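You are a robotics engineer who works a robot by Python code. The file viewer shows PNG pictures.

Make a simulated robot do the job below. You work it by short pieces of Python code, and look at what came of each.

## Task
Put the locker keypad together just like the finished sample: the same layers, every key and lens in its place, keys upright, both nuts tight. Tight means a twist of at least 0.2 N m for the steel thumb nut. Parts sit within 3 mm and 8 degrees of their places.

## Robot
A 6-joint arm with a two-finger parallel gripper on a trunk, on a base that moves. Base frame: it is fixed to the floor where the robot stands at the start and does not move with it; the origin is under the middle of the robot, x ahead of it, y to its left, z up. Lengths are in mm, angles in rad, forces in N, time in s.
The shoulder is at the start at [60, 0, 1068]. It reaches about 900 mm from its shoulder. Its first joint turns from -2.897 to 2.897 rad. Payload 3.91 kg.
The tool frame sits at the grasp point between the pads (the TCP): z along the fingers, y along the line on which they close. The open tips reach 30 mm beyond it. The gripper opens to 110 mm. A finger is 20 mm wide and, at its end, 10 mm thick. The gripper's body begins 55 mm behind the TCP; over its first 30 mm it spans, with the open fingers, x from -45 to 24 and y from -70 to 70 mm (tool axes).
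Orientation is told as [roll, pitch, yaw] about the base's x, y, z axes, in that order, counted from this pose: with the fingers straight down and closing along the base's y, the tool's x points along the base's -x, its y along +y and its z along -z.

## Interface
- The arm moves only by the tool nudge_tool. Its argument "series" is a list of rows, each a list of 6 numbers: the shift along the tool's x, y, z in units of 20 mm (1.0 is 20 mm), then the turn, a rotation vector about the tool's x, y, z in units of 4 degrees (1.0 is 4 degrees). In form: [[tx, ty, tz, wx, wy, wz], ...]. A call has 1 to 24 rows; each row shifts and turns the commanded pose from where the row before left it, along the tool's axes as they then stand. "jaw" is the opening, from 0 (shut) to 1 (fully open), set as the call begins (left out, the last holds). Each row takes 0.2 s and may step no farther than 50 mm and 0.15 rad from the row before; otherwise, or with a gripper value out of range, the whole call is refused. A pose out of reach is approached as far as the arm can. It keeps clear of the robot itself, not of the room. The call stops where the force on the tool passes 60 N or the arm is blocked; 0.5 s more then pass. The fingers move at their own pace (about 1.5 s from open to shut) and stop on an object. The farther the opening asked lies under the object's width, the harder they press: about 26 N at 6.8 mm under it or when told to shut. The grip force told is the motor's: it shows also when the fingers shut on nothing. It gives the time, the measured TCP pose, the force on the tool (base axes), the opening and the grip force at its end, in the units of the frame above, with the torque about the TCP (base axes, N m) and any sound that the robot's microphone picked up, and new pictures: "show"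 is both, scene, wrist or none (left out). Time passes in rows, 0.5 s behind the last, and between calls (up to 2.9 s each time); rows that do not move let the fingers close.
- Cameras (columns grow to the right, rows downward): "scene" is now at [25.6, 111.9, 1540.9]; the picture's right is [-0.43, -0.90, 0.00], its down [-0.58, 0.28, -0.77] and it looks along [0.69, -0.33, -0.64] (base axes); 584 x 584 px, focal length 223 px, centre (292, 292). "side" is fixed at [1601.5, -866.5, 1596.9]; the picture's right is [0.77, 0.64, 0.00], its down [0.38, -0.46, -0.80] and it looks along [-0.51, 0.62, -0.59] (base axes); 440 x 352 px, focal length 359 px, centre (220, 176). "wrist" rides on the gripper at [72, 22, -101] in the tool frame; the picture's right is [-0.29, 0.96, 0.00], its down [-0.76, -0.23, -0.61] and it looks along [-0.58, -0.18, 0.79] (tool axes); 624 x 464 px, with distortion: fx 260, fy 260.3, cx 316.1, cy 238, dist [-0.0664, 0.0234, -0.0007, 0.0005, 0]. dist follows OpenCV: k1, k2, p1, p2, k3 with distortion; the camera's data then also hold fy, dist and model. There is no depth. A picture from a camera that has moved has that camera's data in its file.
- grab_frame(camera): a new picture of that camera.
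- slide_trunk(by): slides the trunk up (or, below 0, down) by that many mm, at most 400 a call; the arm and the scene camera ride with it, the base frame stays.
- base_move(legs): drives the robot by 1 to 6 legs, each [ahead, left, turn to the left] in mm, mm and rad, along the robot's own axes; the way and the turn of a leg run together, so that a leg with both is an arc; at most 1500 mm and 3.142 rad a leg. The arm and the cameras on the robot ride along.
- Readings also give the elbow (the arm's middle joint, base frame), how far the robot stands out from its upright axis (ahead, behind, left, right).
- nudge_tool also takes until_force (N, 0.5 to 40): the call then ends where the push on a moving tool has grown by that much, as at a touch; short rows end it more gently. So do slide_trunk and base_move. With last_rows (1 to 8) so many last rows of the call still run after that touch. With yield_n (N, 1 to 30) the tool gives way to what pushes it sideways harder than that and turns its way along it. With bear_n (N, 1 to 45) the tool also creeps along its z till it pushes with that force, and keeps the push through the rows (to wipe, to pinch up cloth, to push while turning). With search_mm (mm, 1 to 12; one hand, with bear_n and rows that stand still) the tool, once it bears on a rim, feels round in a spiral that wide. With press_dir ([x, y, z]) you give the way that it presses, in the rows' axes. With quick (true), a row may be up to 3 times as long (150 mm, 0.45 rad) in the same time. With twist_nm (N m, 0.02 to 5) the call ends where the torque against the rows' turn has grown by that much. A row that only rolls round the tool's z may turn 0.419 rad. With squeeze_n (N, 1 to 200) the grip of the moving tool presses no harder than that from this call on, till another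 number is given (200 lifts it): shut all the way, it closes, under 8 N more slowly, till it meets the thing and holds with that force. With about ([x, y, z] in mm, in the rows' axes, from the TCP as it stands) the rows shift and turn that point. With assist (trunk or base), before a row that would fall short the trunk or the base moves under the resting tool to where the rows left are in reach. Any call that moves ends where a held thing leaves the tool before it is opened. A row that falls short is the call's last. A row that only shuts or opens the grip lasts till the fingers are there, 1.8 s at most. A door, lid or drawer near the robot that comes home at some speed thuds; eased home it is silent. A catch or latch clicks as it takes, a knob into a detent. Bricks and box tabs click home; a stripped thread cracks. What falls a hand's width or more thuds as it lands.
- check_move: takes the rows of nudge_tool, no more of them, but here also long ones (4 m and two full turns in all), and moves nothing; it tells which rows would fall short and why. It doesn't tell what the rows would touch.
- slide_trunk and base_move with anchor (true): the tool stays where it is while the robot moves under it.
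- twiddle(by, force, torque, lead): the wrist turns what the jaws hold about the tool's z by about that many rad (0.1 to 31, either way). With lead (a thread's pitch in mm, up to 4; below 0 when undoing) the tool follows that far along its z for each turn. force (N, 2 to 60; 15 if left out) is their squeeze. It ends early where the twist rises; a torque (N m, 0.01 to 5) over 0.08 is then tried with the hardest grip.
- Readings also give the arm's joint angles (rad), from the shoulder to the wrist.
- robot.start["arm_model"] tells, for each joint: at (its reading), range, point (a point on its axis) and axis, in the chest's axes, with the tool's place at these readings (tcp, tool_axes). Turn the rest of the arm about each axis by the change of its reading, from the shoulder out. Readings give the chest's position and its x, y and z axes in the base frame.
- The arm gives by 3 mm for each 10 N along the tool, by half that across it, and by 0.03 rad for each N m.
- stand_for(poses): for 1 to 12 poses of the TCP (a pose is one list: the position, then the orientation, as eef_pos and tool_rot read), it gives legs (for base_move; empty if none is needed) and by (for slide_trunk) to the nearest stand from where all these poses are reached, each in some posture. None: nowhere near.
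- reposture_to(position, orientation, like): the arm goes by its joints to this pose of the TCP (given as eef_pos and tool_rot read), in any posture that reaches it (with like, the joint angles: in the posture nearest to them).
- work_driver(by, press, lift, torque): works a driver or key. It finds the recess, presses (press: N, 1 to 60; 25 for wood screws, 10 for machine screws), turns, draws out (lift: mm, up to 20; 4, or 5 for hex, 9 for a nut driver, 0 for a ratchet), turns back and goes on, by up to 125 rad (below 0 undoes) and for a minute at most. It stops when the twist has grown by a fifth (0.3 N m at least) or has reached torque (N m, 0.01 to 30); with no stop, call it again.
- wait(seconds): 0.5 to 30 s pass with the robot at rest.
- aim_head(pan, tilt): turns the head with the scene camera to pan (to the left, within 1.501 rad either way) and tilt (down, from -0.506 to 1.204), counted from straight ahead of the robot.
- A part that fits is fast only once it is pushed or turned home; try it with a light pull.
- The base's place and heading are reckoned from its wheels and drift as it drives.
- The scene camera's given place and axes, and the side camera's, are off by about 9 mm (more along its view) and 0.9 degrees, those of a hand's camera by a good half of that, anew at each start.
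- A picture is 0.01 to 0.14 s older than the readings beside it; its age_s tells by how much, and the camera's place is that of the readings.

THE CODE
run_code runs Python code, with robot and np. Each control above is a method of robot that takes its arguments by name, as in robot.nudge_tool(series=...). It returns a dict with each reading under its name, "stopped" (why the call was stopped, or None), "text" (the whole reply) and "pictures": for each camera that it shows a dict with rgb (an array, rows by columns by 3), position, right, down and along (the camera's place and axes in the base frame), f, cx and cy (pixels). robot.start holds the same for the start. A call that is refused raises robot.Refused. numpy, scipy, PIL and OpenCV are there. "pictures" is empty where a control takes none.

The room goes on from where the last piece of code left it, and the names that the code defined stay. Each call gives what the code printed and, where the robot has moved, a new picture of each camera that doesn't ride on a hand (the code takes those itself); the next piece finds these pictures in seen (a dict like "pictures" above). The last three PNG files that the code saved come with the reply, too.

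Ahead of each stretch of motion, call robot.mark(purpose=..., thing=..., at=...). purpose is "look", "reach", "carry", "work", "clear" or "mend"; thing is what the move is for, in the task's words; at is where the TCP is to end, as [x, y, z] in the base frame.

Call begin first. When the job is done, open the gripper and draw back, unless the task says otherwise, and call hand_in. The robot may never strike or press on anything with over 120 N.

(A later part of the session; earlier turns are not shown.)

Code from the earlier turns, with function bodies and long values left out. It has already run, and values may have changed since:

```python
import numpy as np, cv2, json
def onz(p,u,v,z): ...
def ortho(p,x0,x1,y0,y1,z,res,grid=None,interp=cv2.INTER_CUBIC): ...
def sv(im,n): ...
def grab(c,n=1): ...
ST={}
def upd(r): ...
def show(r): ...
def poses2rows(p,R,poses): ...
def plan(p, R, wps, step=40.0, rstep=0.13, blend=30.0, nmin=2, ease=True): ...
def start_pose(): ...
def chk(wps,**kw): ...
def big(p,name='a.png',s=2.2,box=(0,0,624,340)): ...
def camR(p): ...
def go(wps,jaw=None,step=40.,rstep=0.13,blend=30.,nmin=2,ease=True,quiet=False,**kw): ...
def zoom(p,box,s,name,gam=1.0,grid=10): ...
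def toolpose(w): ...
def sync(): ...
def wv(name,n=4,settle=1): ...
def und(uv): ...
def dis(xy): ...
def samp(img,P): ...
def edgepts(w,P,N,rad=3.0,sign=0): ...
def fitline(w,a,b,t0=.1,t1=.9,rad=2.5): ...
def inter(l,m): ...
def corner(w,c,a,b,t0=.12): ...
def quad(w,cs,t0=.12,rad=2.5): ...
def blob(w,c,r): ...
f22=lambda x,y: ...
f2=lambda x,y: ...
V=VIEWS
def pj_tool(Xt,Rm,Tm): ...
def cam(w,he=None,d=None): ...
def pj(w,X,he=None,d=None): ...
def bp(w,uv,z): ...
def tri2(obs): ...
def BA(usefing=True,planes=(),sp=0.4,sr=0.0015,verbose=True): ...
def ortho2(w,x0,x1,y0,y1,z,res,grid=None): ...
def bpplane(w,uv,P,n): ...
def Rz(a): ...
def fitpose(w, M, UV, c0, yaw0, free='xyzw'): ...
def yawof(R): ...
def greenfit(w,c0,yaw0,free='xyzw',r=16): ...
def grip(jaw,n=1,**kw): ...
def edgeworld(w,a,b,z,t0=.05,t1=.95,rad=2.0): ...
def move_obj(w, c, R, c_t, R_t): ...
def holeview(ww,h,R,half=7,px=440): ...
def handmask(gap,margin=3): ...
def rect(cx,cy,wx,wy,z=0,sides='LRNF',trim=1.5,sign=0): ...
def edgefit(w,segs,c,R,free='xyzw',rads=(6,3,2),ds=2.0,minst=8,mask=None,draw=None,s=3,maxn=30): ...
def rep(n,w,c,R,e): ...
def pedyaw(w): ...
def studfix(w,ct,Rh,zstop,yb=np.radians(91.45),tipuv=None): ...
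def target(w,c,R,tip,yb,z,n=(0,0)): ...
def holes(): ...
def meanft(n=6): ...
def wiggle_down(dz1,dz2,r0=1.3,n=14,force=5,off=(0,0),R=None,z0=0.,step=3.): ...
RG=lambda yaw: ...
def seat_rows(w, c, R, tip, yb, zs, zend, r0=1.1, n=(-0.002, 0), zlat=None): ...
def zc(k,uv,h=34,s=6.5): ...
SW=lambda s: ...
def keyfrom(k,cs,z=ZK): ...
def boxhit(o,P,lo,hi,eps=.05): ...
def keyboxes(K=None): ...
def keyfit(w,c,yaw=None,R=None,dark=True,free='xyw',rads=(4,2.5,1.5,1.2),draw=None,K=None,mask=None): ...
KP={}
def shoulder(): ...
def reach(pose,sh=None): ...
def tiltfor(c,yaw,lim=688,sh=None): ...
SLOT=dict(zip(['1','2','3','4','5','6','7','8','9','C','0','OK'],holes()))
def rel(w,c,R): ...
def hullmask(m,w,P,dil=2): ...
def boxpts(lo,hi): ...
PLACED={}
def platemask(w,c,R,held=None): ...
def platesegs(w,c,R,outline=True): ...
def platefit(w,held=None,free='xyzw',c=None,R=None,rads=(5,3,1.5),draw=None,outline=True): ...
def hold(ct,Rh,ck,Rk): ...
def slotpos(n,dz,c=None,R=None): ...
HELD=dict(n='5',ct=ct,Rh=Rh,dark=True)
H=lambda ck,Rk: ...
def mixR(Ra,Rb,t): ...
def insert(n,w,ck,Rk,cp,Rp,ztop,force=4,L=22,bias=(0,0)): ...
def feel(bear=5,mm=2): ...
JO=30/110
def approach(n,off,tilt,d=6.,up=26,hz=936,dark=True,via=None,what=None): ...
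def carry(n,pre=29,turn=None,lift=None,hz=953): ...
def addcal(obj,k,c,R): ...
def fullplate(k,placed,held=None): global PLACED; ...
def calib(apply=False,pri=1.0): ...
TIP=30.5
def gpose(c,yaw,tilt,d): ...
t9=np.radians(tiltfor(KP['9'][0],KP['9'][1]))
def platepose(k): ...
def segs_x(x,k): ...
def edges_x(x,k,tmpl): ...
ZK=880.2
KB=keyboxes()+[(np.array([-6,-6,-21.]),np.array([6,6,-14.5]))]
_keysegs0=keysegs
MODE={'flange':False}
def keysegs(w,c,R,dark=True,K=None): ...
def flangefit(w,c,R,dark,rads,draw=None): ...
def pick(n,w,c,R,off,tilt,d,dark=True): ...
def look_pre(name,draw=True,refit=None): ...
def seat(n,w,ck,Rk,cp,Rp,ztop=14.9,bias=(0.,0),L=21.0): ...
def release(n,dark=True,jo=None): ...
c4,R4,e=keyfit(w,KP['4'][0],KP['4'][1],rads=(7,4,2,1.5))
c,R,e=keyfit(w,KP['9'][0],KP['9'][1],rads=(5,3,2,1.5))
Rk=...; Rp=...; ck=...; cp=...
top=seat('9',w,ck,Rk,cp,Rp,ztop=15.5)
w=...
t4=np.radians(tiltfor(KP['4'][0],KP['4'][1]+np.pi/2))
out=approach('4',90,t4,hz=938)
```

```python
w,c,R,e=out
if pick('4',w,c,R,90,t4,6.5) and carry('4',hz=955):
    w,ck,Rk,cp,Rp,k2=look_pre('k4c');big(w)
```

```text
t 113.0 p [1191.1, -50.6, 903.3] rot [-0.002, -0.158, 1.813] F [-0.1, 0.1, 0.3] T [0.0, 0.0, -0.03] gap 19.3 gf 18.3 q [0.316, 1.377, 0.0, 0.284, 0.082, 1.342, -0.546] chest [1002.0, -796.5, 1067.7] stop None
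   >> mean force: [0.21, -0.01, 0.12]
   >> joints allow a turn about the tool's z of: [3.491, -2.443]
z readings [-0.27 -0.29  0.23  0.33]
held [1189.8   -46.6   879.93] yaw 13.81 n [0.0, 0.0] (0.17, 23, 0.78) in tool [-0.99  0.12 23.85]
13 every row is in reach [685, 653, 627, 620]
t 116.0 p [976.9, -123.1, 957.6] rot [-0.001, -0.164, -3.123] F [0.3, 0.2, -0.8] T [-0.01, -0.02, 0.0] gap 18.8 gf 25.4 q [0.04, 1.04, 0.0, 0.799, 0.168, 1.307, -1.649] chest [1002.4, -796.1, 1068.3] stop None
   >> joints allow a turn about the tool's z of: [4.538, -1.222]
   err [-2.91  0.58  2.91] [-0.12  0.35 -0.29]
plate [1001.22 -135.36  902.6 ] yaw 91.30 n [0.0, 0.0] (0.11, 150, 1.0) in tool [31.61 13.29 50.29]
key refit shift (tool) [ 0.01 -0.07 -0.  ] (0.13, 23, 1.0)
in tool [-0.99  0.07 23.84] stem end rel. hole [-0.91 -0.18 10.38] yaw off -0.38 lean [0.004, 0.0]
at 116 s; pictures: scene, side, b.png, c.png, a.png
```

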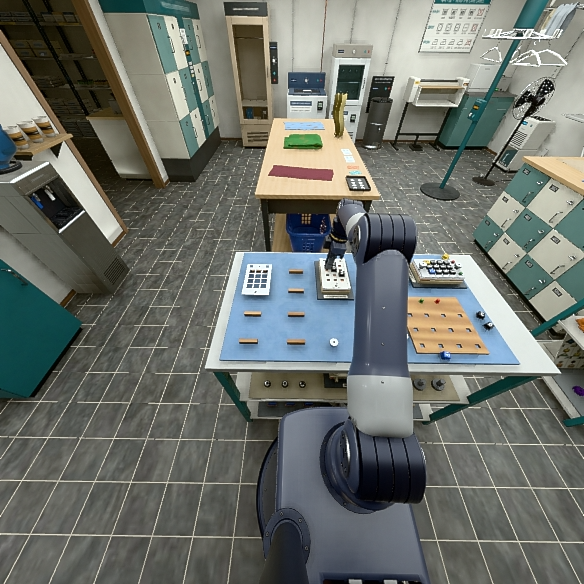

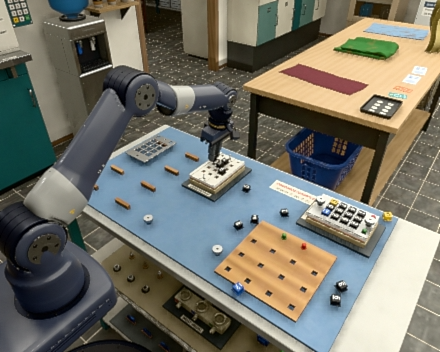

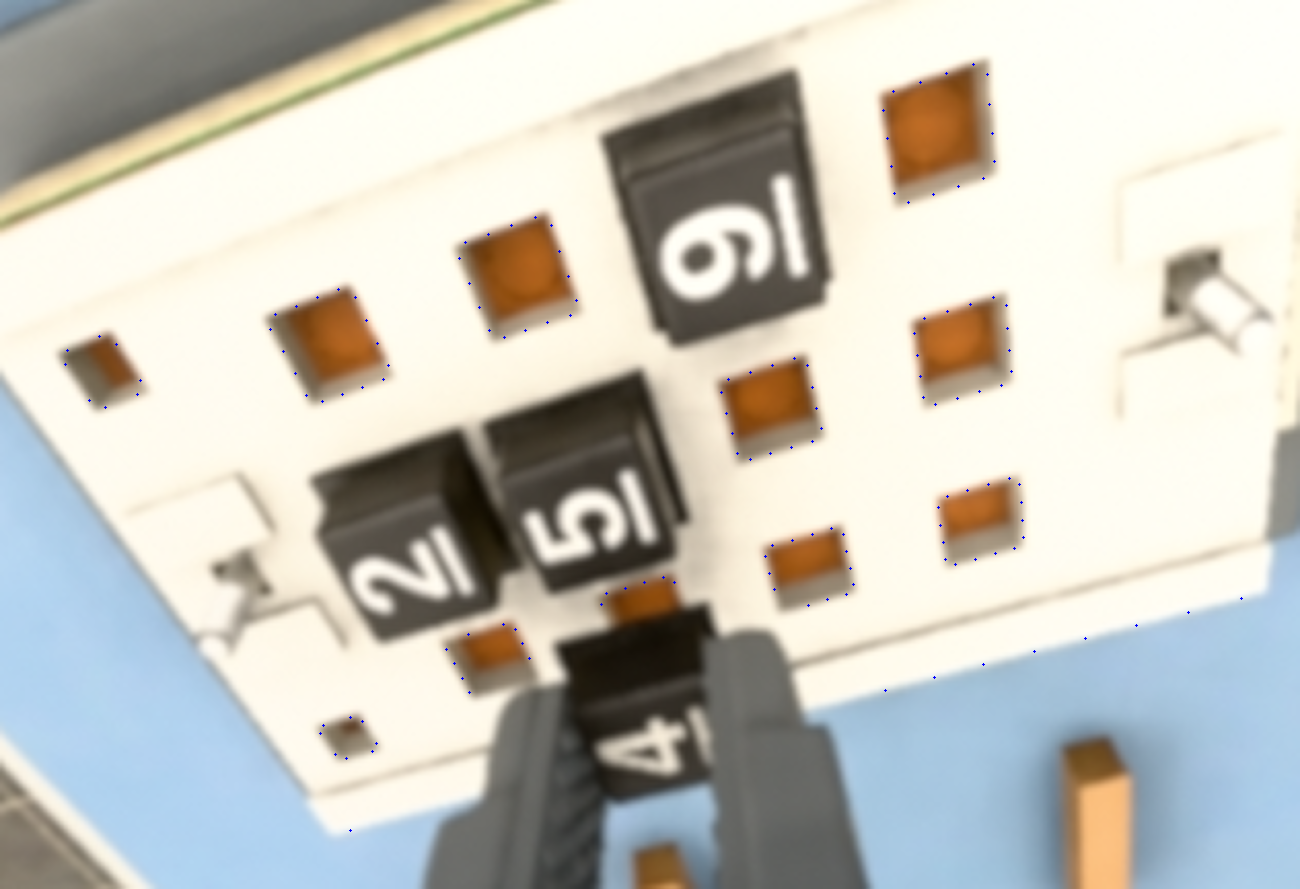

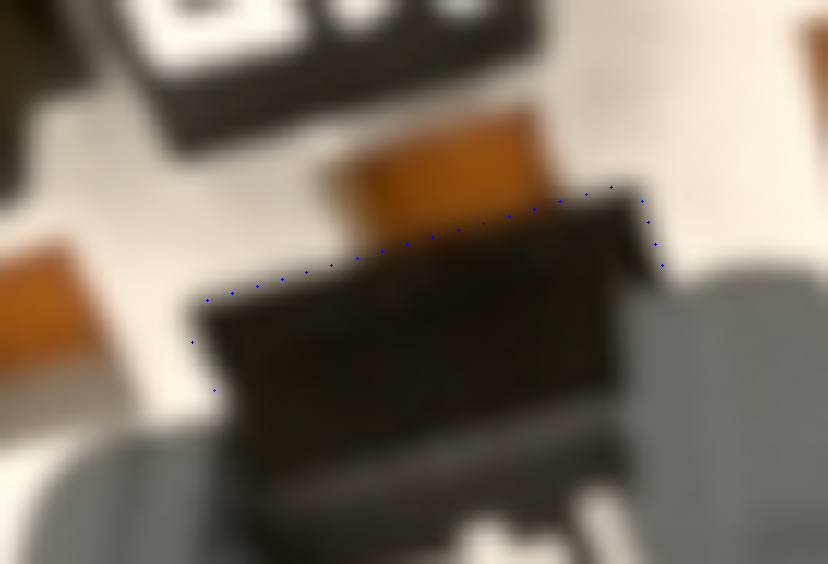

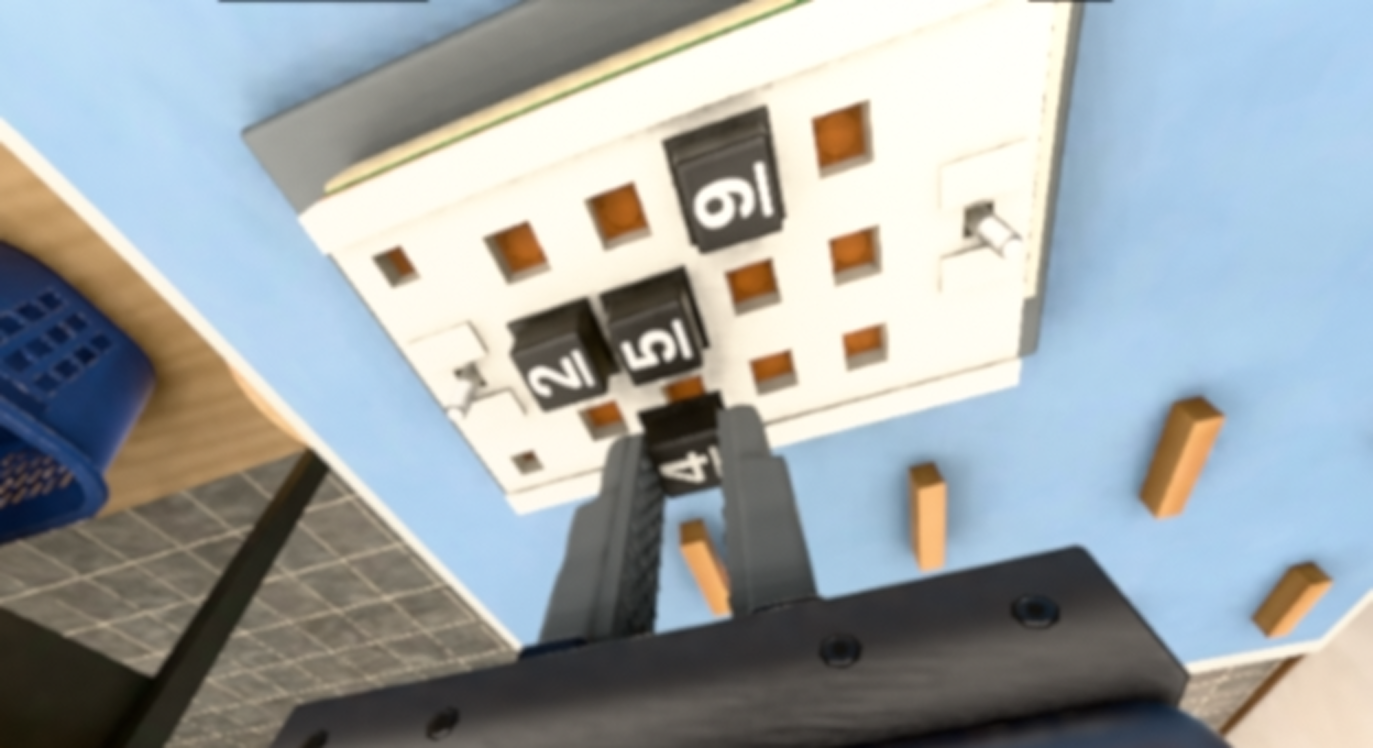

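```python
top=seat('4',w,ck,Rk,cp,Rp)
if top<17.5:
    w=release('4')
s=grab('side',8)
ims=[]
for uv in [(237.7,287.3),(238.3,224.2),(254.5,218.2),(335.5,298.2),(341.3,284.8)]:
    c=onz(s,*uv,900);ims.append(ortho(s,c[0]-18,c[0]+18,c[1]-18,c[1]+18,900,.135,interp=cv2.INTER_LANCZOS4)[:266,:266])
sv(np.hstack(ims),'b.png')
```

```text
t 117.7 p [978.1, -122.5, 940.5] rot [-0.002, -0.163, -3.116] F [-0.8, 0.1, 1.8] T [-0.02, 0.01, 0.02] gap 18.8 gf 25.7 q [0.044, 1.061, 0.0, 0.81, 0.169, 1.279, -1.667] chest [1002.4, -796.3, 1068.3] stop None
   >> joints allow a turn about the tool's z of: [4.538, -1.222]
plate [1002.32 -136.33  902.27] yaw 91.43 n [0.0, 0.0] (0.13, 133, 1.0) in tool [27.79 13.89 34.76]
in tool [-0.99  0.07 23.84] stem end rel. hole [ 0.25  0.24 -5.53] yaw off 0.10 lean [0.004, -0.0]
cap top over plate 15.5
t 118.4 p [978.9, -123.0, 940.8] rot [0.0, -0.152, -3.116] F [0.3, 0.5, -0.3] T [-0.01, 0.01, -0.01] gap 30.0 gf 0.0 q [0.04, 1.061, 0.0, 0.812, 0.161, 1.278, -1.66] chest [1002.5, -796.2, 1068.2] stop None
   >> mean force: [-0.47, -0.31, 0.49]
   >> joints allow a turn about the tool's z of: [4.538, -1.222]
plate [1002.53 -136.94  901.85] yaw 91.35 n [0.0, 0.0] (0.14, 125, 1.0) in tool [27.29 13.85 33.79]
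at 118 s; pictures: scene, side, c.png, a.png, b.png
```

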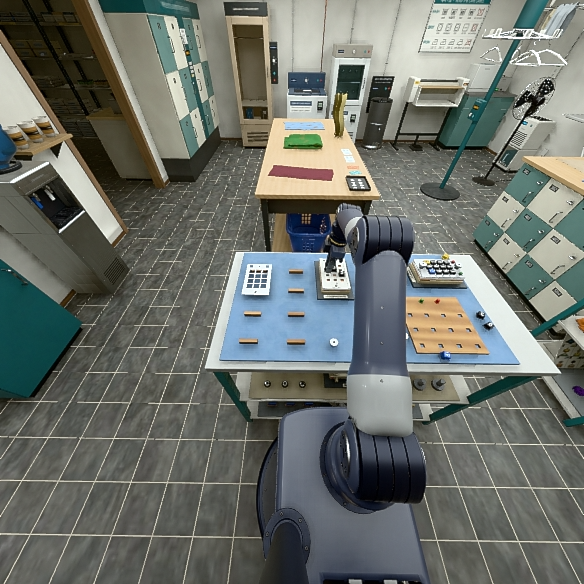

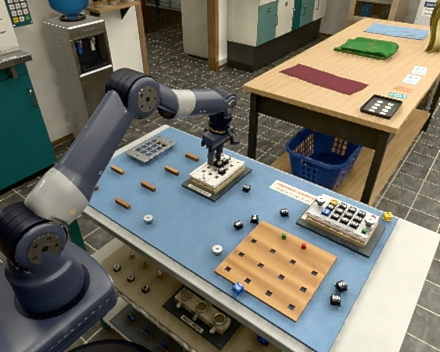

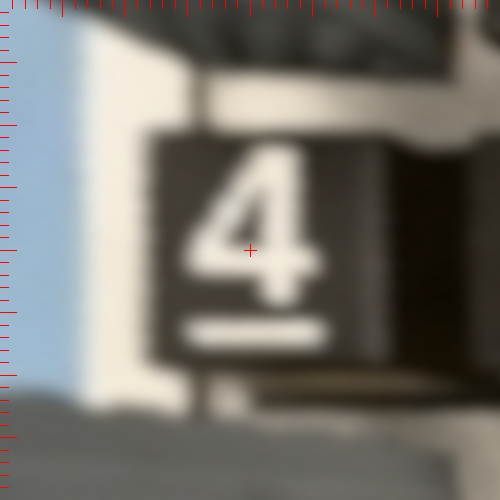

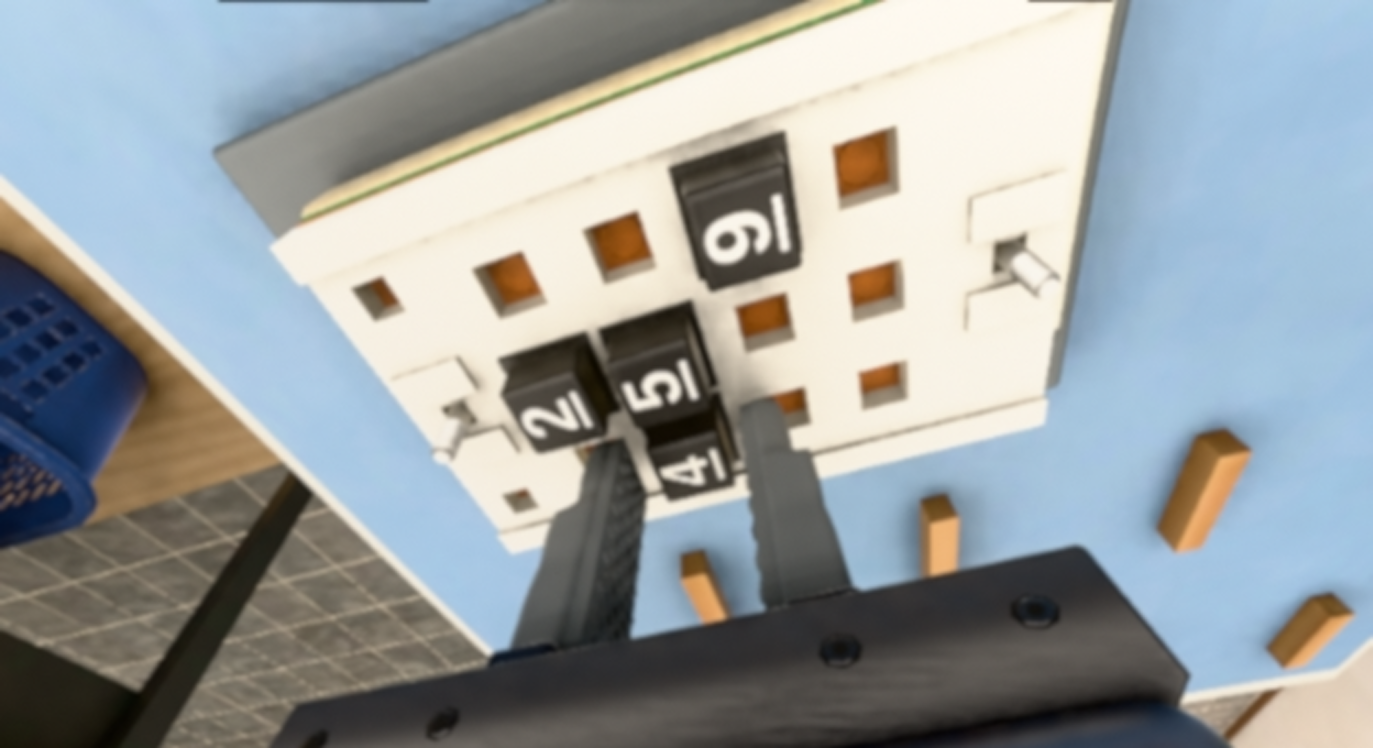

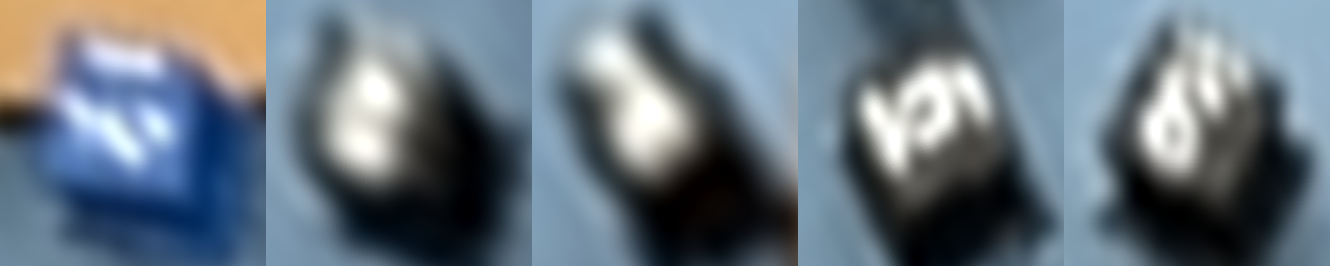

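```python
out=approach('0',90,0.,hz=936)
w,c,R,e=out
if e[2]>.7 and np.linalg.norm(c-KP['0'][0])<4:
    big(w,'d.png')
    if pick('0',w,c,R,90,0.,6.0) and carry('0',hz=953):
        w,ck,Rk,cp,Rp,k2=look_pre('k0c');big(w)
```

```text
13 every row is in reach [622, 619, 618]
t 121.4 p [1119.6, -130.7, 931.1] rot [0.006, -0.002, 1.731] F [0.2, 0.6, 0.5] T [0.02, 0.01, -0.02] gap 30.0 gf 0.1 q [0.216, 1.075, 0.0, 0.805, 0.007, 1.26, -0.354] chest [1002.8, -796.2, 1068.3] stop None
   >> joints allow a turn about the tool's z of: [3.316, -2.618]
   err [1.33 2.49 0.4 ] [0.06 0.36 0.12]
0 [1119.34 -133.24  880.2 ] yaw 9.01 n [0.0, 0.0] (0.09, 56, 1.0) in tool [ 0.2   0.2  50.24]
t 123.5 p [1116.5, -131.4, 904.8] rot [-0.003, -0.001, 1.731] F [0.2, 0.2, 1.2] T [-0.04, -0.03, 0.0] gap 19.0 gf 18.9 q [0.213, 1.107, 0.0, 0.826, -0.003, 1.208, -0.347] chest [1002.8, -796.2, 1068.3] stop None
   >> mean force: [0.02, -0.03, 0.2]
   >> joints allow a turn about the tool's z of: [3.316, -2.618]
z readings [-0.21 -0.08 -0.18  0.47]
held [1118.29 -133.6   879.99] yaw 9.21 n [0.0, 0.0] (0.09, 23, 1.0) in tool [ 0.63  0.08 24.68]
14 every row is in reach [617, 612, 576, 566]
t 126.8 p [1001.5, -176.1, 957.0] rot [-0.002, 0.001, -3.121] F [-0.2, -0.2, -0.3] T [-0.02, 0.02, 0.02] gap 18.8 gf 26.3 q [0.024, 0.887, 0.0, 1.087, -0.002, 1.164, -1.592] chest [1002.5, -796.3, 1068.3] stop None
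   >> joints allow a turn about the tool's z of: [4.538, -1.396]
   err [-1.19  1.07  1.02] [ 0.    0.   -0.17]
plate [1002.48 -137.61  901.58] yaw 91.35 n [0.0, 0.0] (0.1, 90, 1.0) in tool [  1.39 -40.26  53.87]
key refit shift (tool) [-0.15 -0.01 -0.  ] (0.21, 23, 0.7)
in tool [ 0.63  0.08 24.68] stem end rel. hole [-0.87  0.1   8.09] yaw off -0.11 lean [-0.0, -0.0]
at 127 s; pictures: scene, side, b.png, c.png, a.png
```

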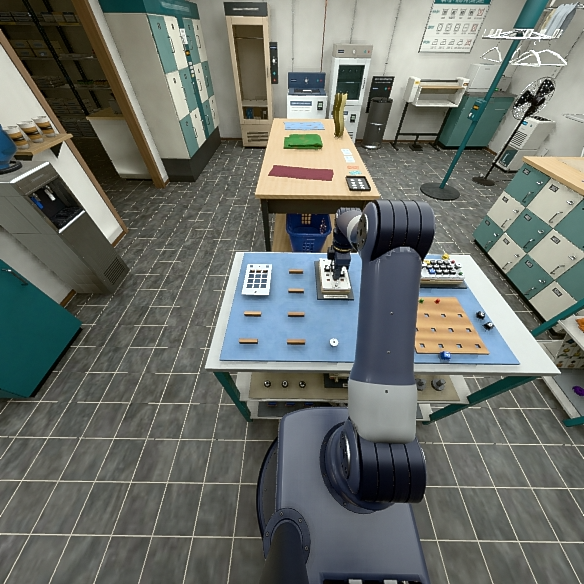

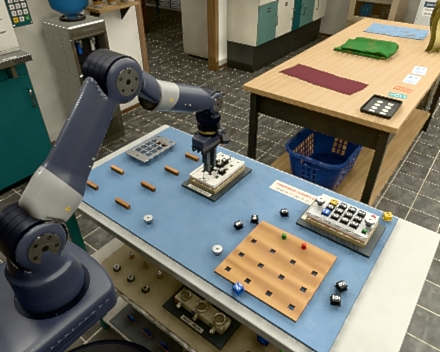

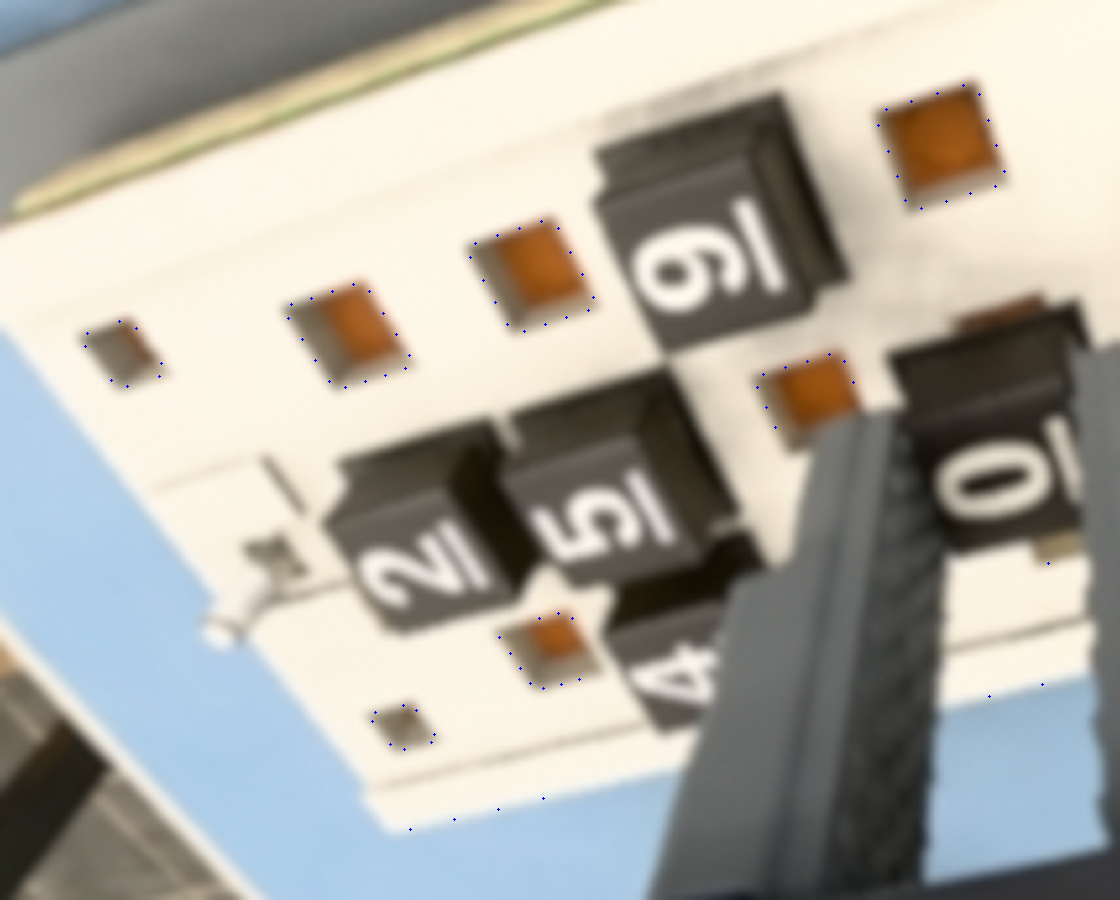

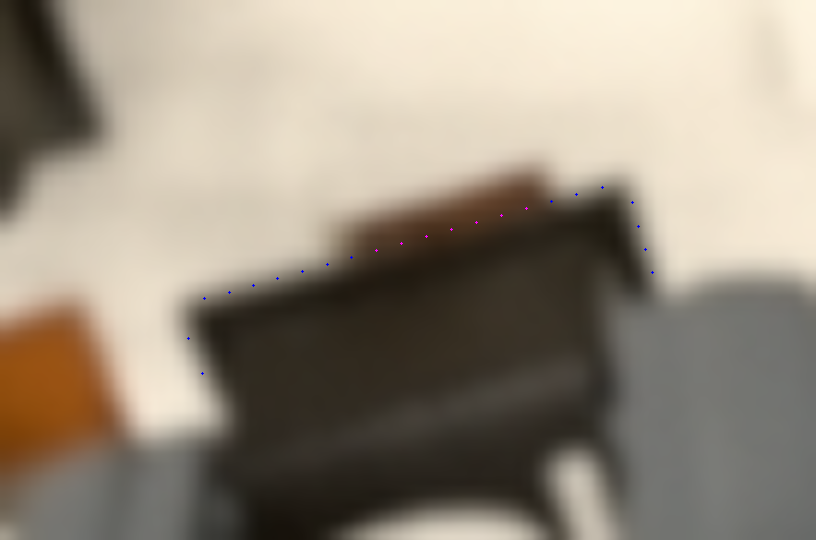

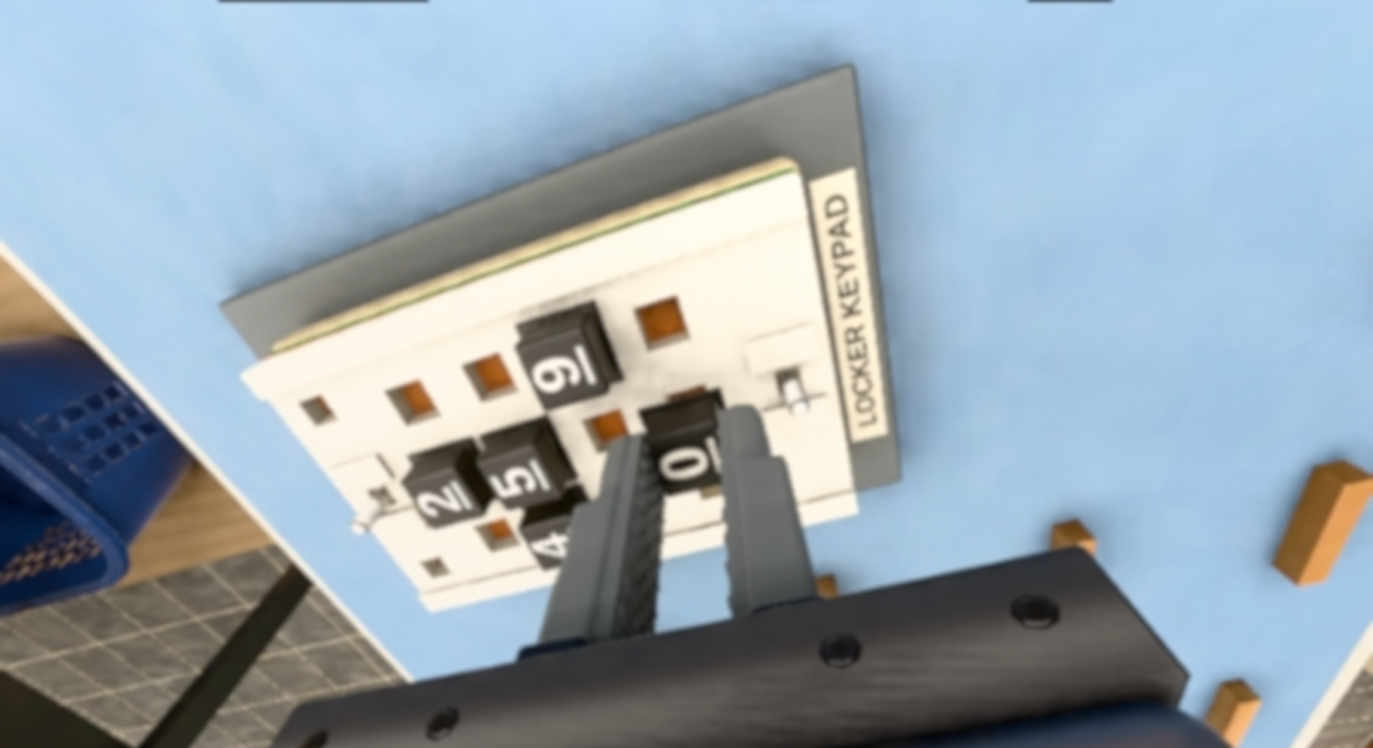

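```python
top=seat('0',w,ck,Rk,cp,Rp)
if top<17.5:
    w=release('0',jo=25/110);big(w,'d.png')
    KP['OK']=(np.array([1324.5,-458.5,ZK]),np.radians(258))
    out=approach('OK',-90,0.,d=3.3,hz=938,dark=False)
```

```text
t 128.5 p [1000.4, -174.8, 942.7] rot [-0.002, 0.001, -3.123] F [0.2, 0.3, 0.3] T [0.03, -0.05, 0.01] gap 18.8 gf 26.1 q [0.024, 0.908, 0.0, 1.096, -0.002, 1.134, -1.59] chest [1002.5, -796.4, 1068.3] stop None
   >> joints allow a turn about the tool's z of: [4.538, -1.396]
plate [1003.78 -136.57  901.87] yaw 91.33 n [0.0, 0.0] (0.11, 89, 1.0) in tool [  0.59 -40.03  40.76]
in tool [ 0.63  0.08 24.68] stem end rel. hole [-0.14  0.35 -4.99] yaw off -0.25 lean [-0.001, 0.0]
cap top over plate 16.0
t 129.0 p [1001.2, -176.5, 941.8] rot [-0.002, 0.003, -3.123] F [0.1, -0.1, -0.8] T [0.02, 0.0, 0.03] gap 25.1 gf 0.1 q [0.023, 0.909, 0.0, 1.096, -0.003, 1.134, -1.588] chest [1002.4, -796.3, 1068.2] stop None
   >> mean force: [0.2, 0.09, 0.08]
   >> joints allow a turn about the tool's z of: [4.538, -1.396]
plate [1002.55 -137.53  901.15] yaw 91.34 n [0.0, 0.0] (0.13, 88, 1.0) in tool [  1.18 -40.09  39.1 ]
13 every row is in reach [568, 434, 432]
t 132.1 p [1325.9, -457.1, 931.6] rot [-0.005, -0.007, 2.941] F [0.7, 0.2, 0.0] T [0.01, 0.01, 0.0] gap 25.1 gf 0.0 q [0.885, 0.637, 0.0, 1.641, 0.012, 0.864, -2.238] chest [1002.9, -798.3, 1068.3] stop None
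   >> joints allow a turn about the tool's z of: [5.236, -0.698]
   err [ 1.4  1.4 -1.8] [0.36 0.33 0.51]
OK [1328.18 -455.82  880.2 ] yaw -97.08 n [0.0, 0.0] (0.26, 53, 0.91) in tool [ 1.   -3.09 51.8 ]
at 132 s; pictures: scene, side, d.png, a.png, b.png
```

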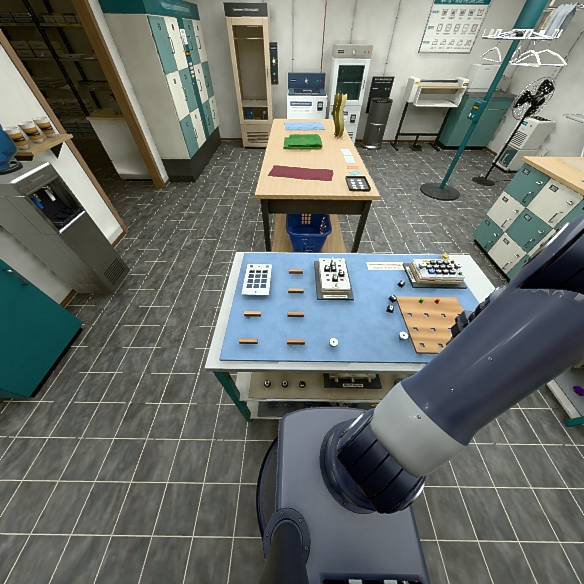

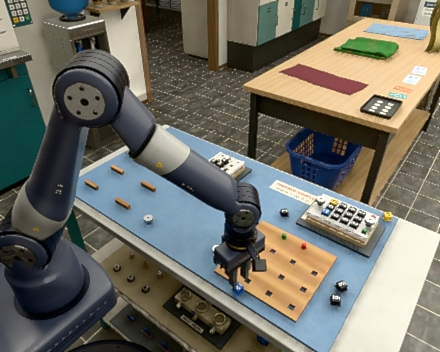

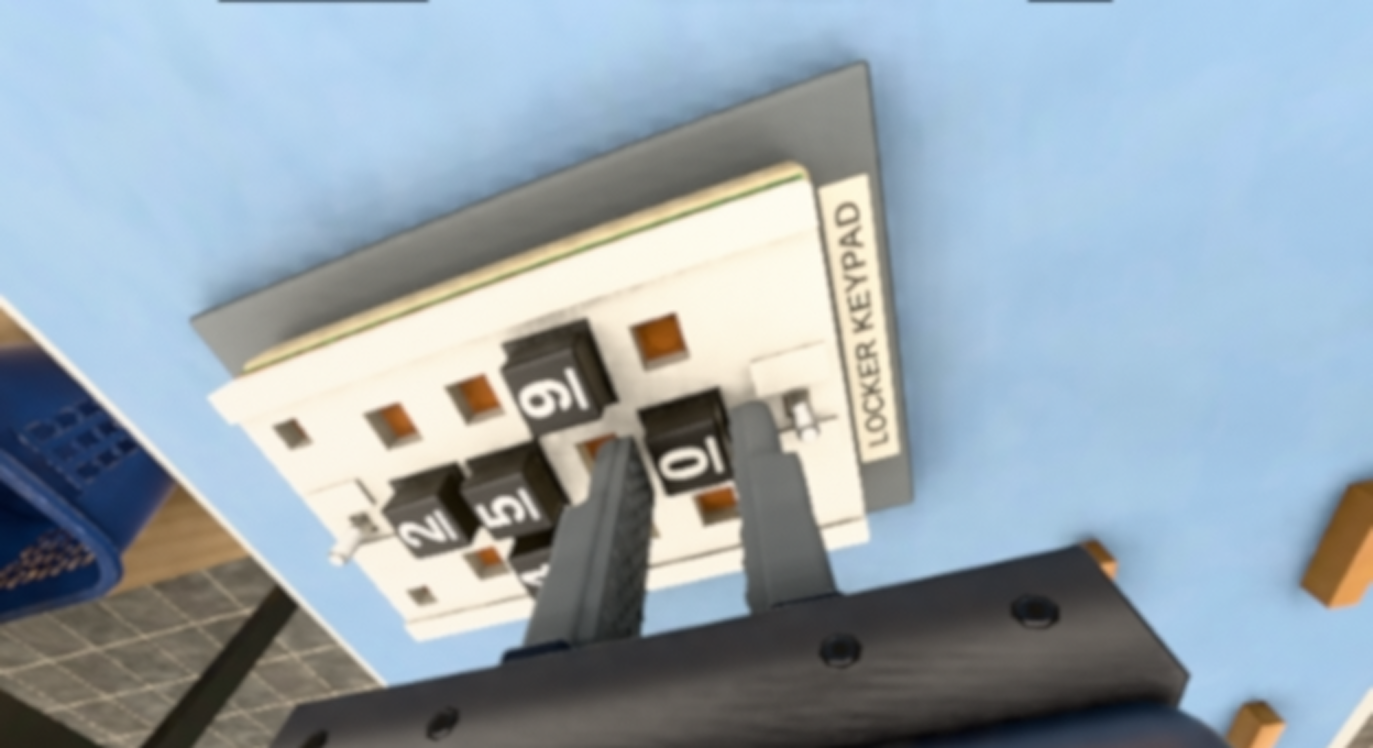

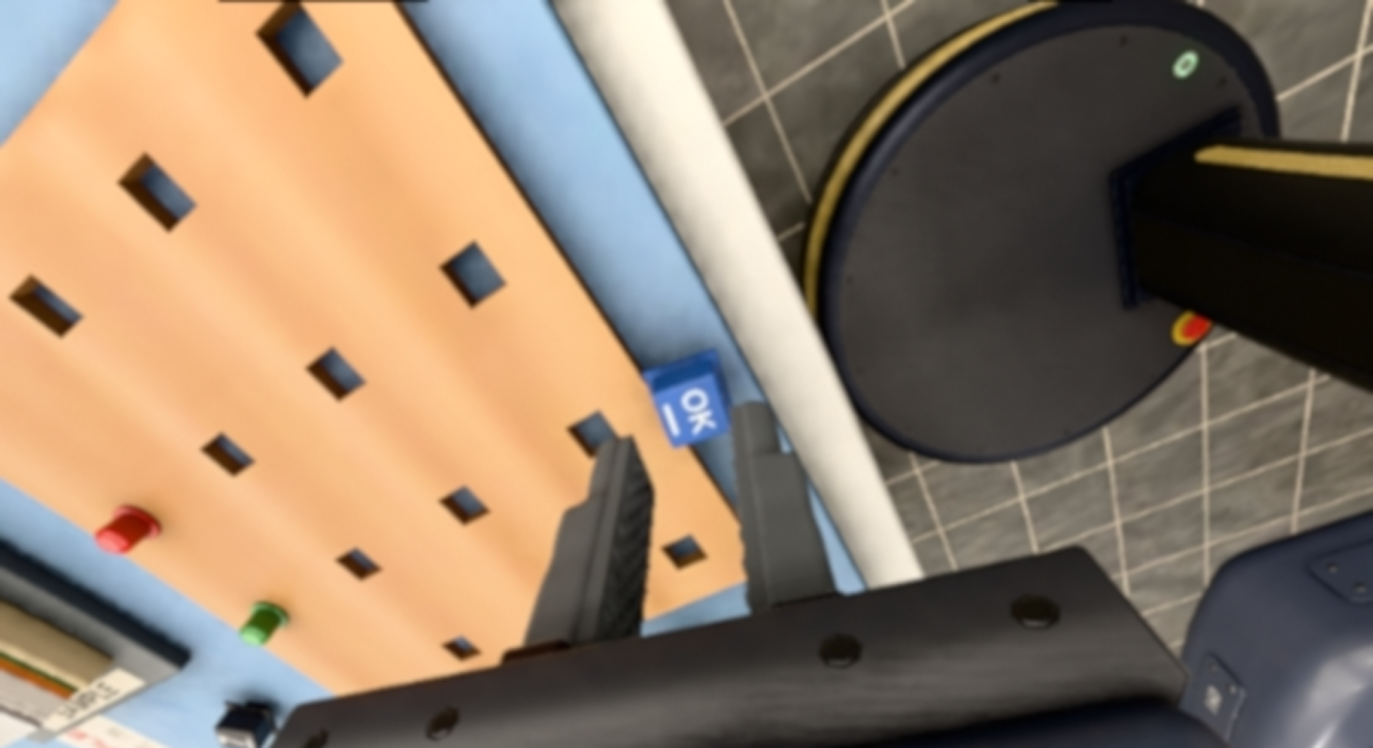

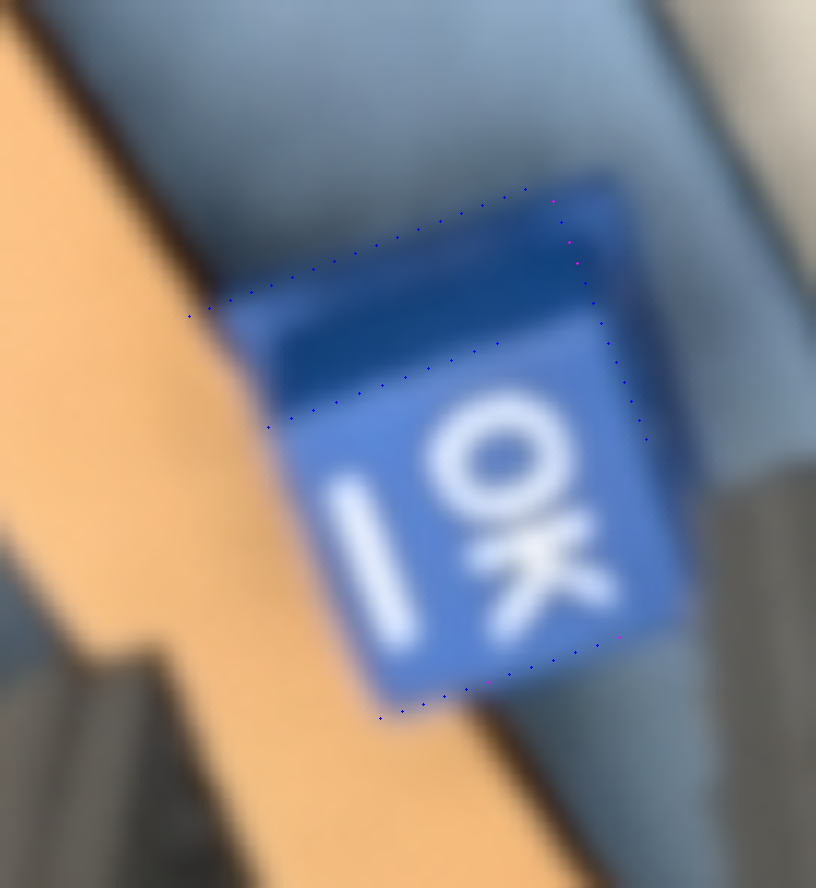

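```python
w,c,R,e=out
c,R,e=keyfit(w,c+w['R']@[0,3,0],R=R,dark=False,rads=(2.5,1.5,1.2),draw='b.png',mask=handmask(w['gap'],1));rep('OK',w,c,R,e)
sv(holeview(w,c,R,20,500),'c.png')
print('lenses',bp(w,blob(w,f22(110,541),6),883),bp(w,blob(w,f22(254,632),5),883))
zoom(w,(30,215,150,305),9,'a.png')
```

```text
OK [1327.74 -459.19  880.19] yaw -98.20 n [0.0, 0.0] (0.33, 58, 0.91) in tool [ 1.24  0.3  51.79]
lenses [1385.64 -247.13  883.  ] [1325.83 -245.64  883.  ]
at 132 s; pictures: b.png, c.png, a.png
```

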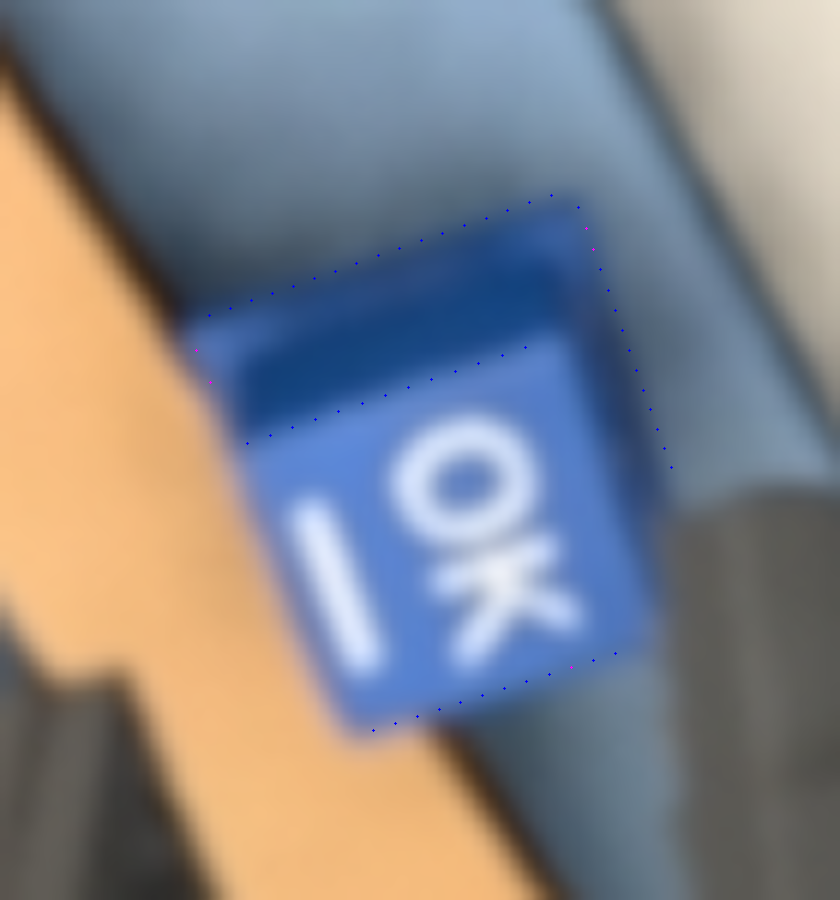

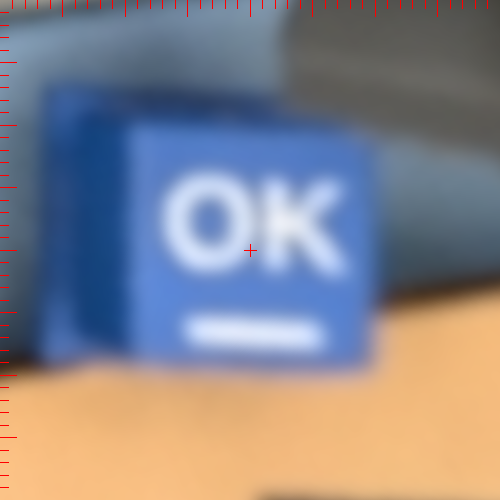

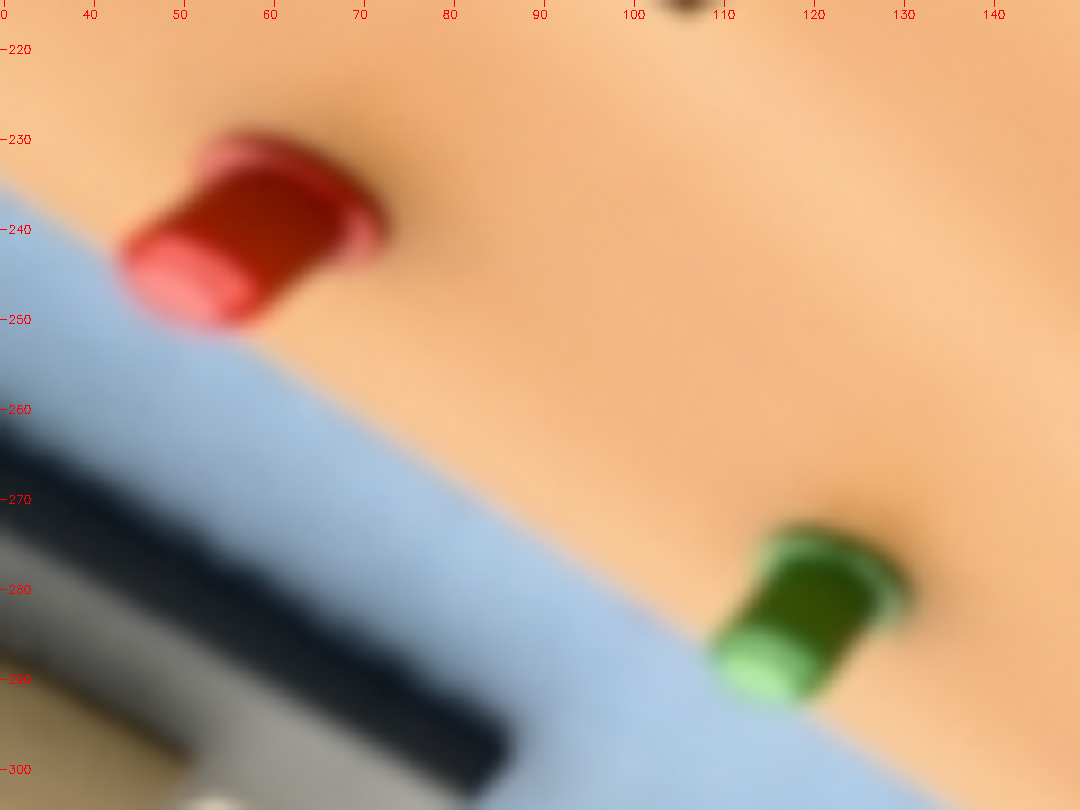

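```python
def pick(n,w,c,R,off,tilt,d,dark=True):
    yaw=yawof(R)+np.radians(off);G=gpose(c,yaw,tilt,d)
    r=go([(G[0]+[0,0,d+4],G[1]),G],step=12,blend=4,until_force=5,quiet=True,jaw=JO if w['gap']<28 else None)
    if r['stopped']: show(r);return None
    r=grip(12/110);w1=wv('k'+n+'b')
    zs=np.array([w1['p'][2],r['eef_pos'][2],G[0][2],G[0][2]+w['eef'][0][2]-w['p'][2]]);dz=w1['p'][2]-zs.mean();print('z readings',zs-zs.mean())
    c0=w1['p']+w1['R']@(G[1].T@(c-G[0]));c0[2]=c[2]+dz
    Rk=Rz(np.arctan2(w1['R'][1,1],w1['R'][0,1])-np.pi/2-np.radians(off)-np.pi/2)
    c1,R1,e=flangefit(w1,c0,Rk,dark,(2.5,1.5,1.2),'c.png');rep('held',w1,c1,R1,e)
    ct,Rh=rel(w1,c1,R1);ct[1]=np.clip(ct[1],-.1,.25);HELD.update(n=n,ct=ct,Rh=Rh,dark=dark,c=c1,R=R1,off=off,d=TIP-ct[2])
    return abs(r['finger_gap']-18.7)<.8 and e[2]>.6
ok=pick('OK',w,c,Rz(np.radians(-100-90)),-90,0.,3.4,dark=False);big(V['kOKb'],'d.png');print(ok,HELD['d'])
if ok and carry('OK',turn=np.radians(91.35-260+(-100-np.degrees(yawof(HELD['R'])))),hz=953):
    w,ck,Rk,cp,Rp,k2=look_pre('kOKc');big(w)
```

```text
t 134.6 p [1327.1, -455.9, 906.7] rot [0.002, 0.0, 2.963] F [0.2, 0.1, 0.4] T [-0.03, -0.01, -0.01] gap 19.2 gf 18.4 q [0.88, 0.691, 0.0, 1.646, 0.0, 0.805, -2.25] chest [1002.9, -798.3, 1068.3] stop None
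   >> mean force: [0.04, -0.25, 0.06]
   >> joints allow a turn about the tool's z of: [5.236, -0.698]
z readings [-0.56 -0.07  0.51  0.12]
held [1327.5  -456.23  879.62] yaw -100.04 n [0.0, 0.0] (0.28, 24, 0.83) in tool [ 1.04 -0.65 26.59]
True 3.914189750696515
25 every row is in reach [437, 505, 565, 570]
t 141.3 p [1033.1, -173.9, 958.5] rot [-0.001, -0.005, 0.02] F [-0.1, 0.4, -0.8] T [0.03, 0.01, 0.0] gap 19.1 gf 26.2 q [0.08, 0.894, 0.0, 1.07, -0.003, 1.18, 1.496] chest [1002.2, -796.6, 1068.1] stop None
   >> joints allow a turn about the tool's z of: [1.396, -4.363]
   err [1.76 2.53 0.61] [-0.06 -0.2  -0.2 ]
plate [1002.22 -135.43  903.14] yaw 91.24 n [0.0, 0.0] (0.11, 134, 0.93) in tool [31.43 39.81 55.96]
key refit shift (tool) [-0.35 -0.7   0.  ] (0.2, 24, 0.79)
in tool [ 0.8  -0.59 26.59] stem end rel. hole [3.49 0.07 8.63] yaw off -0.11 lean [-0.002, 0.004]
at 141 s; pictures: scene, side, b.png, c.png, a.png
```

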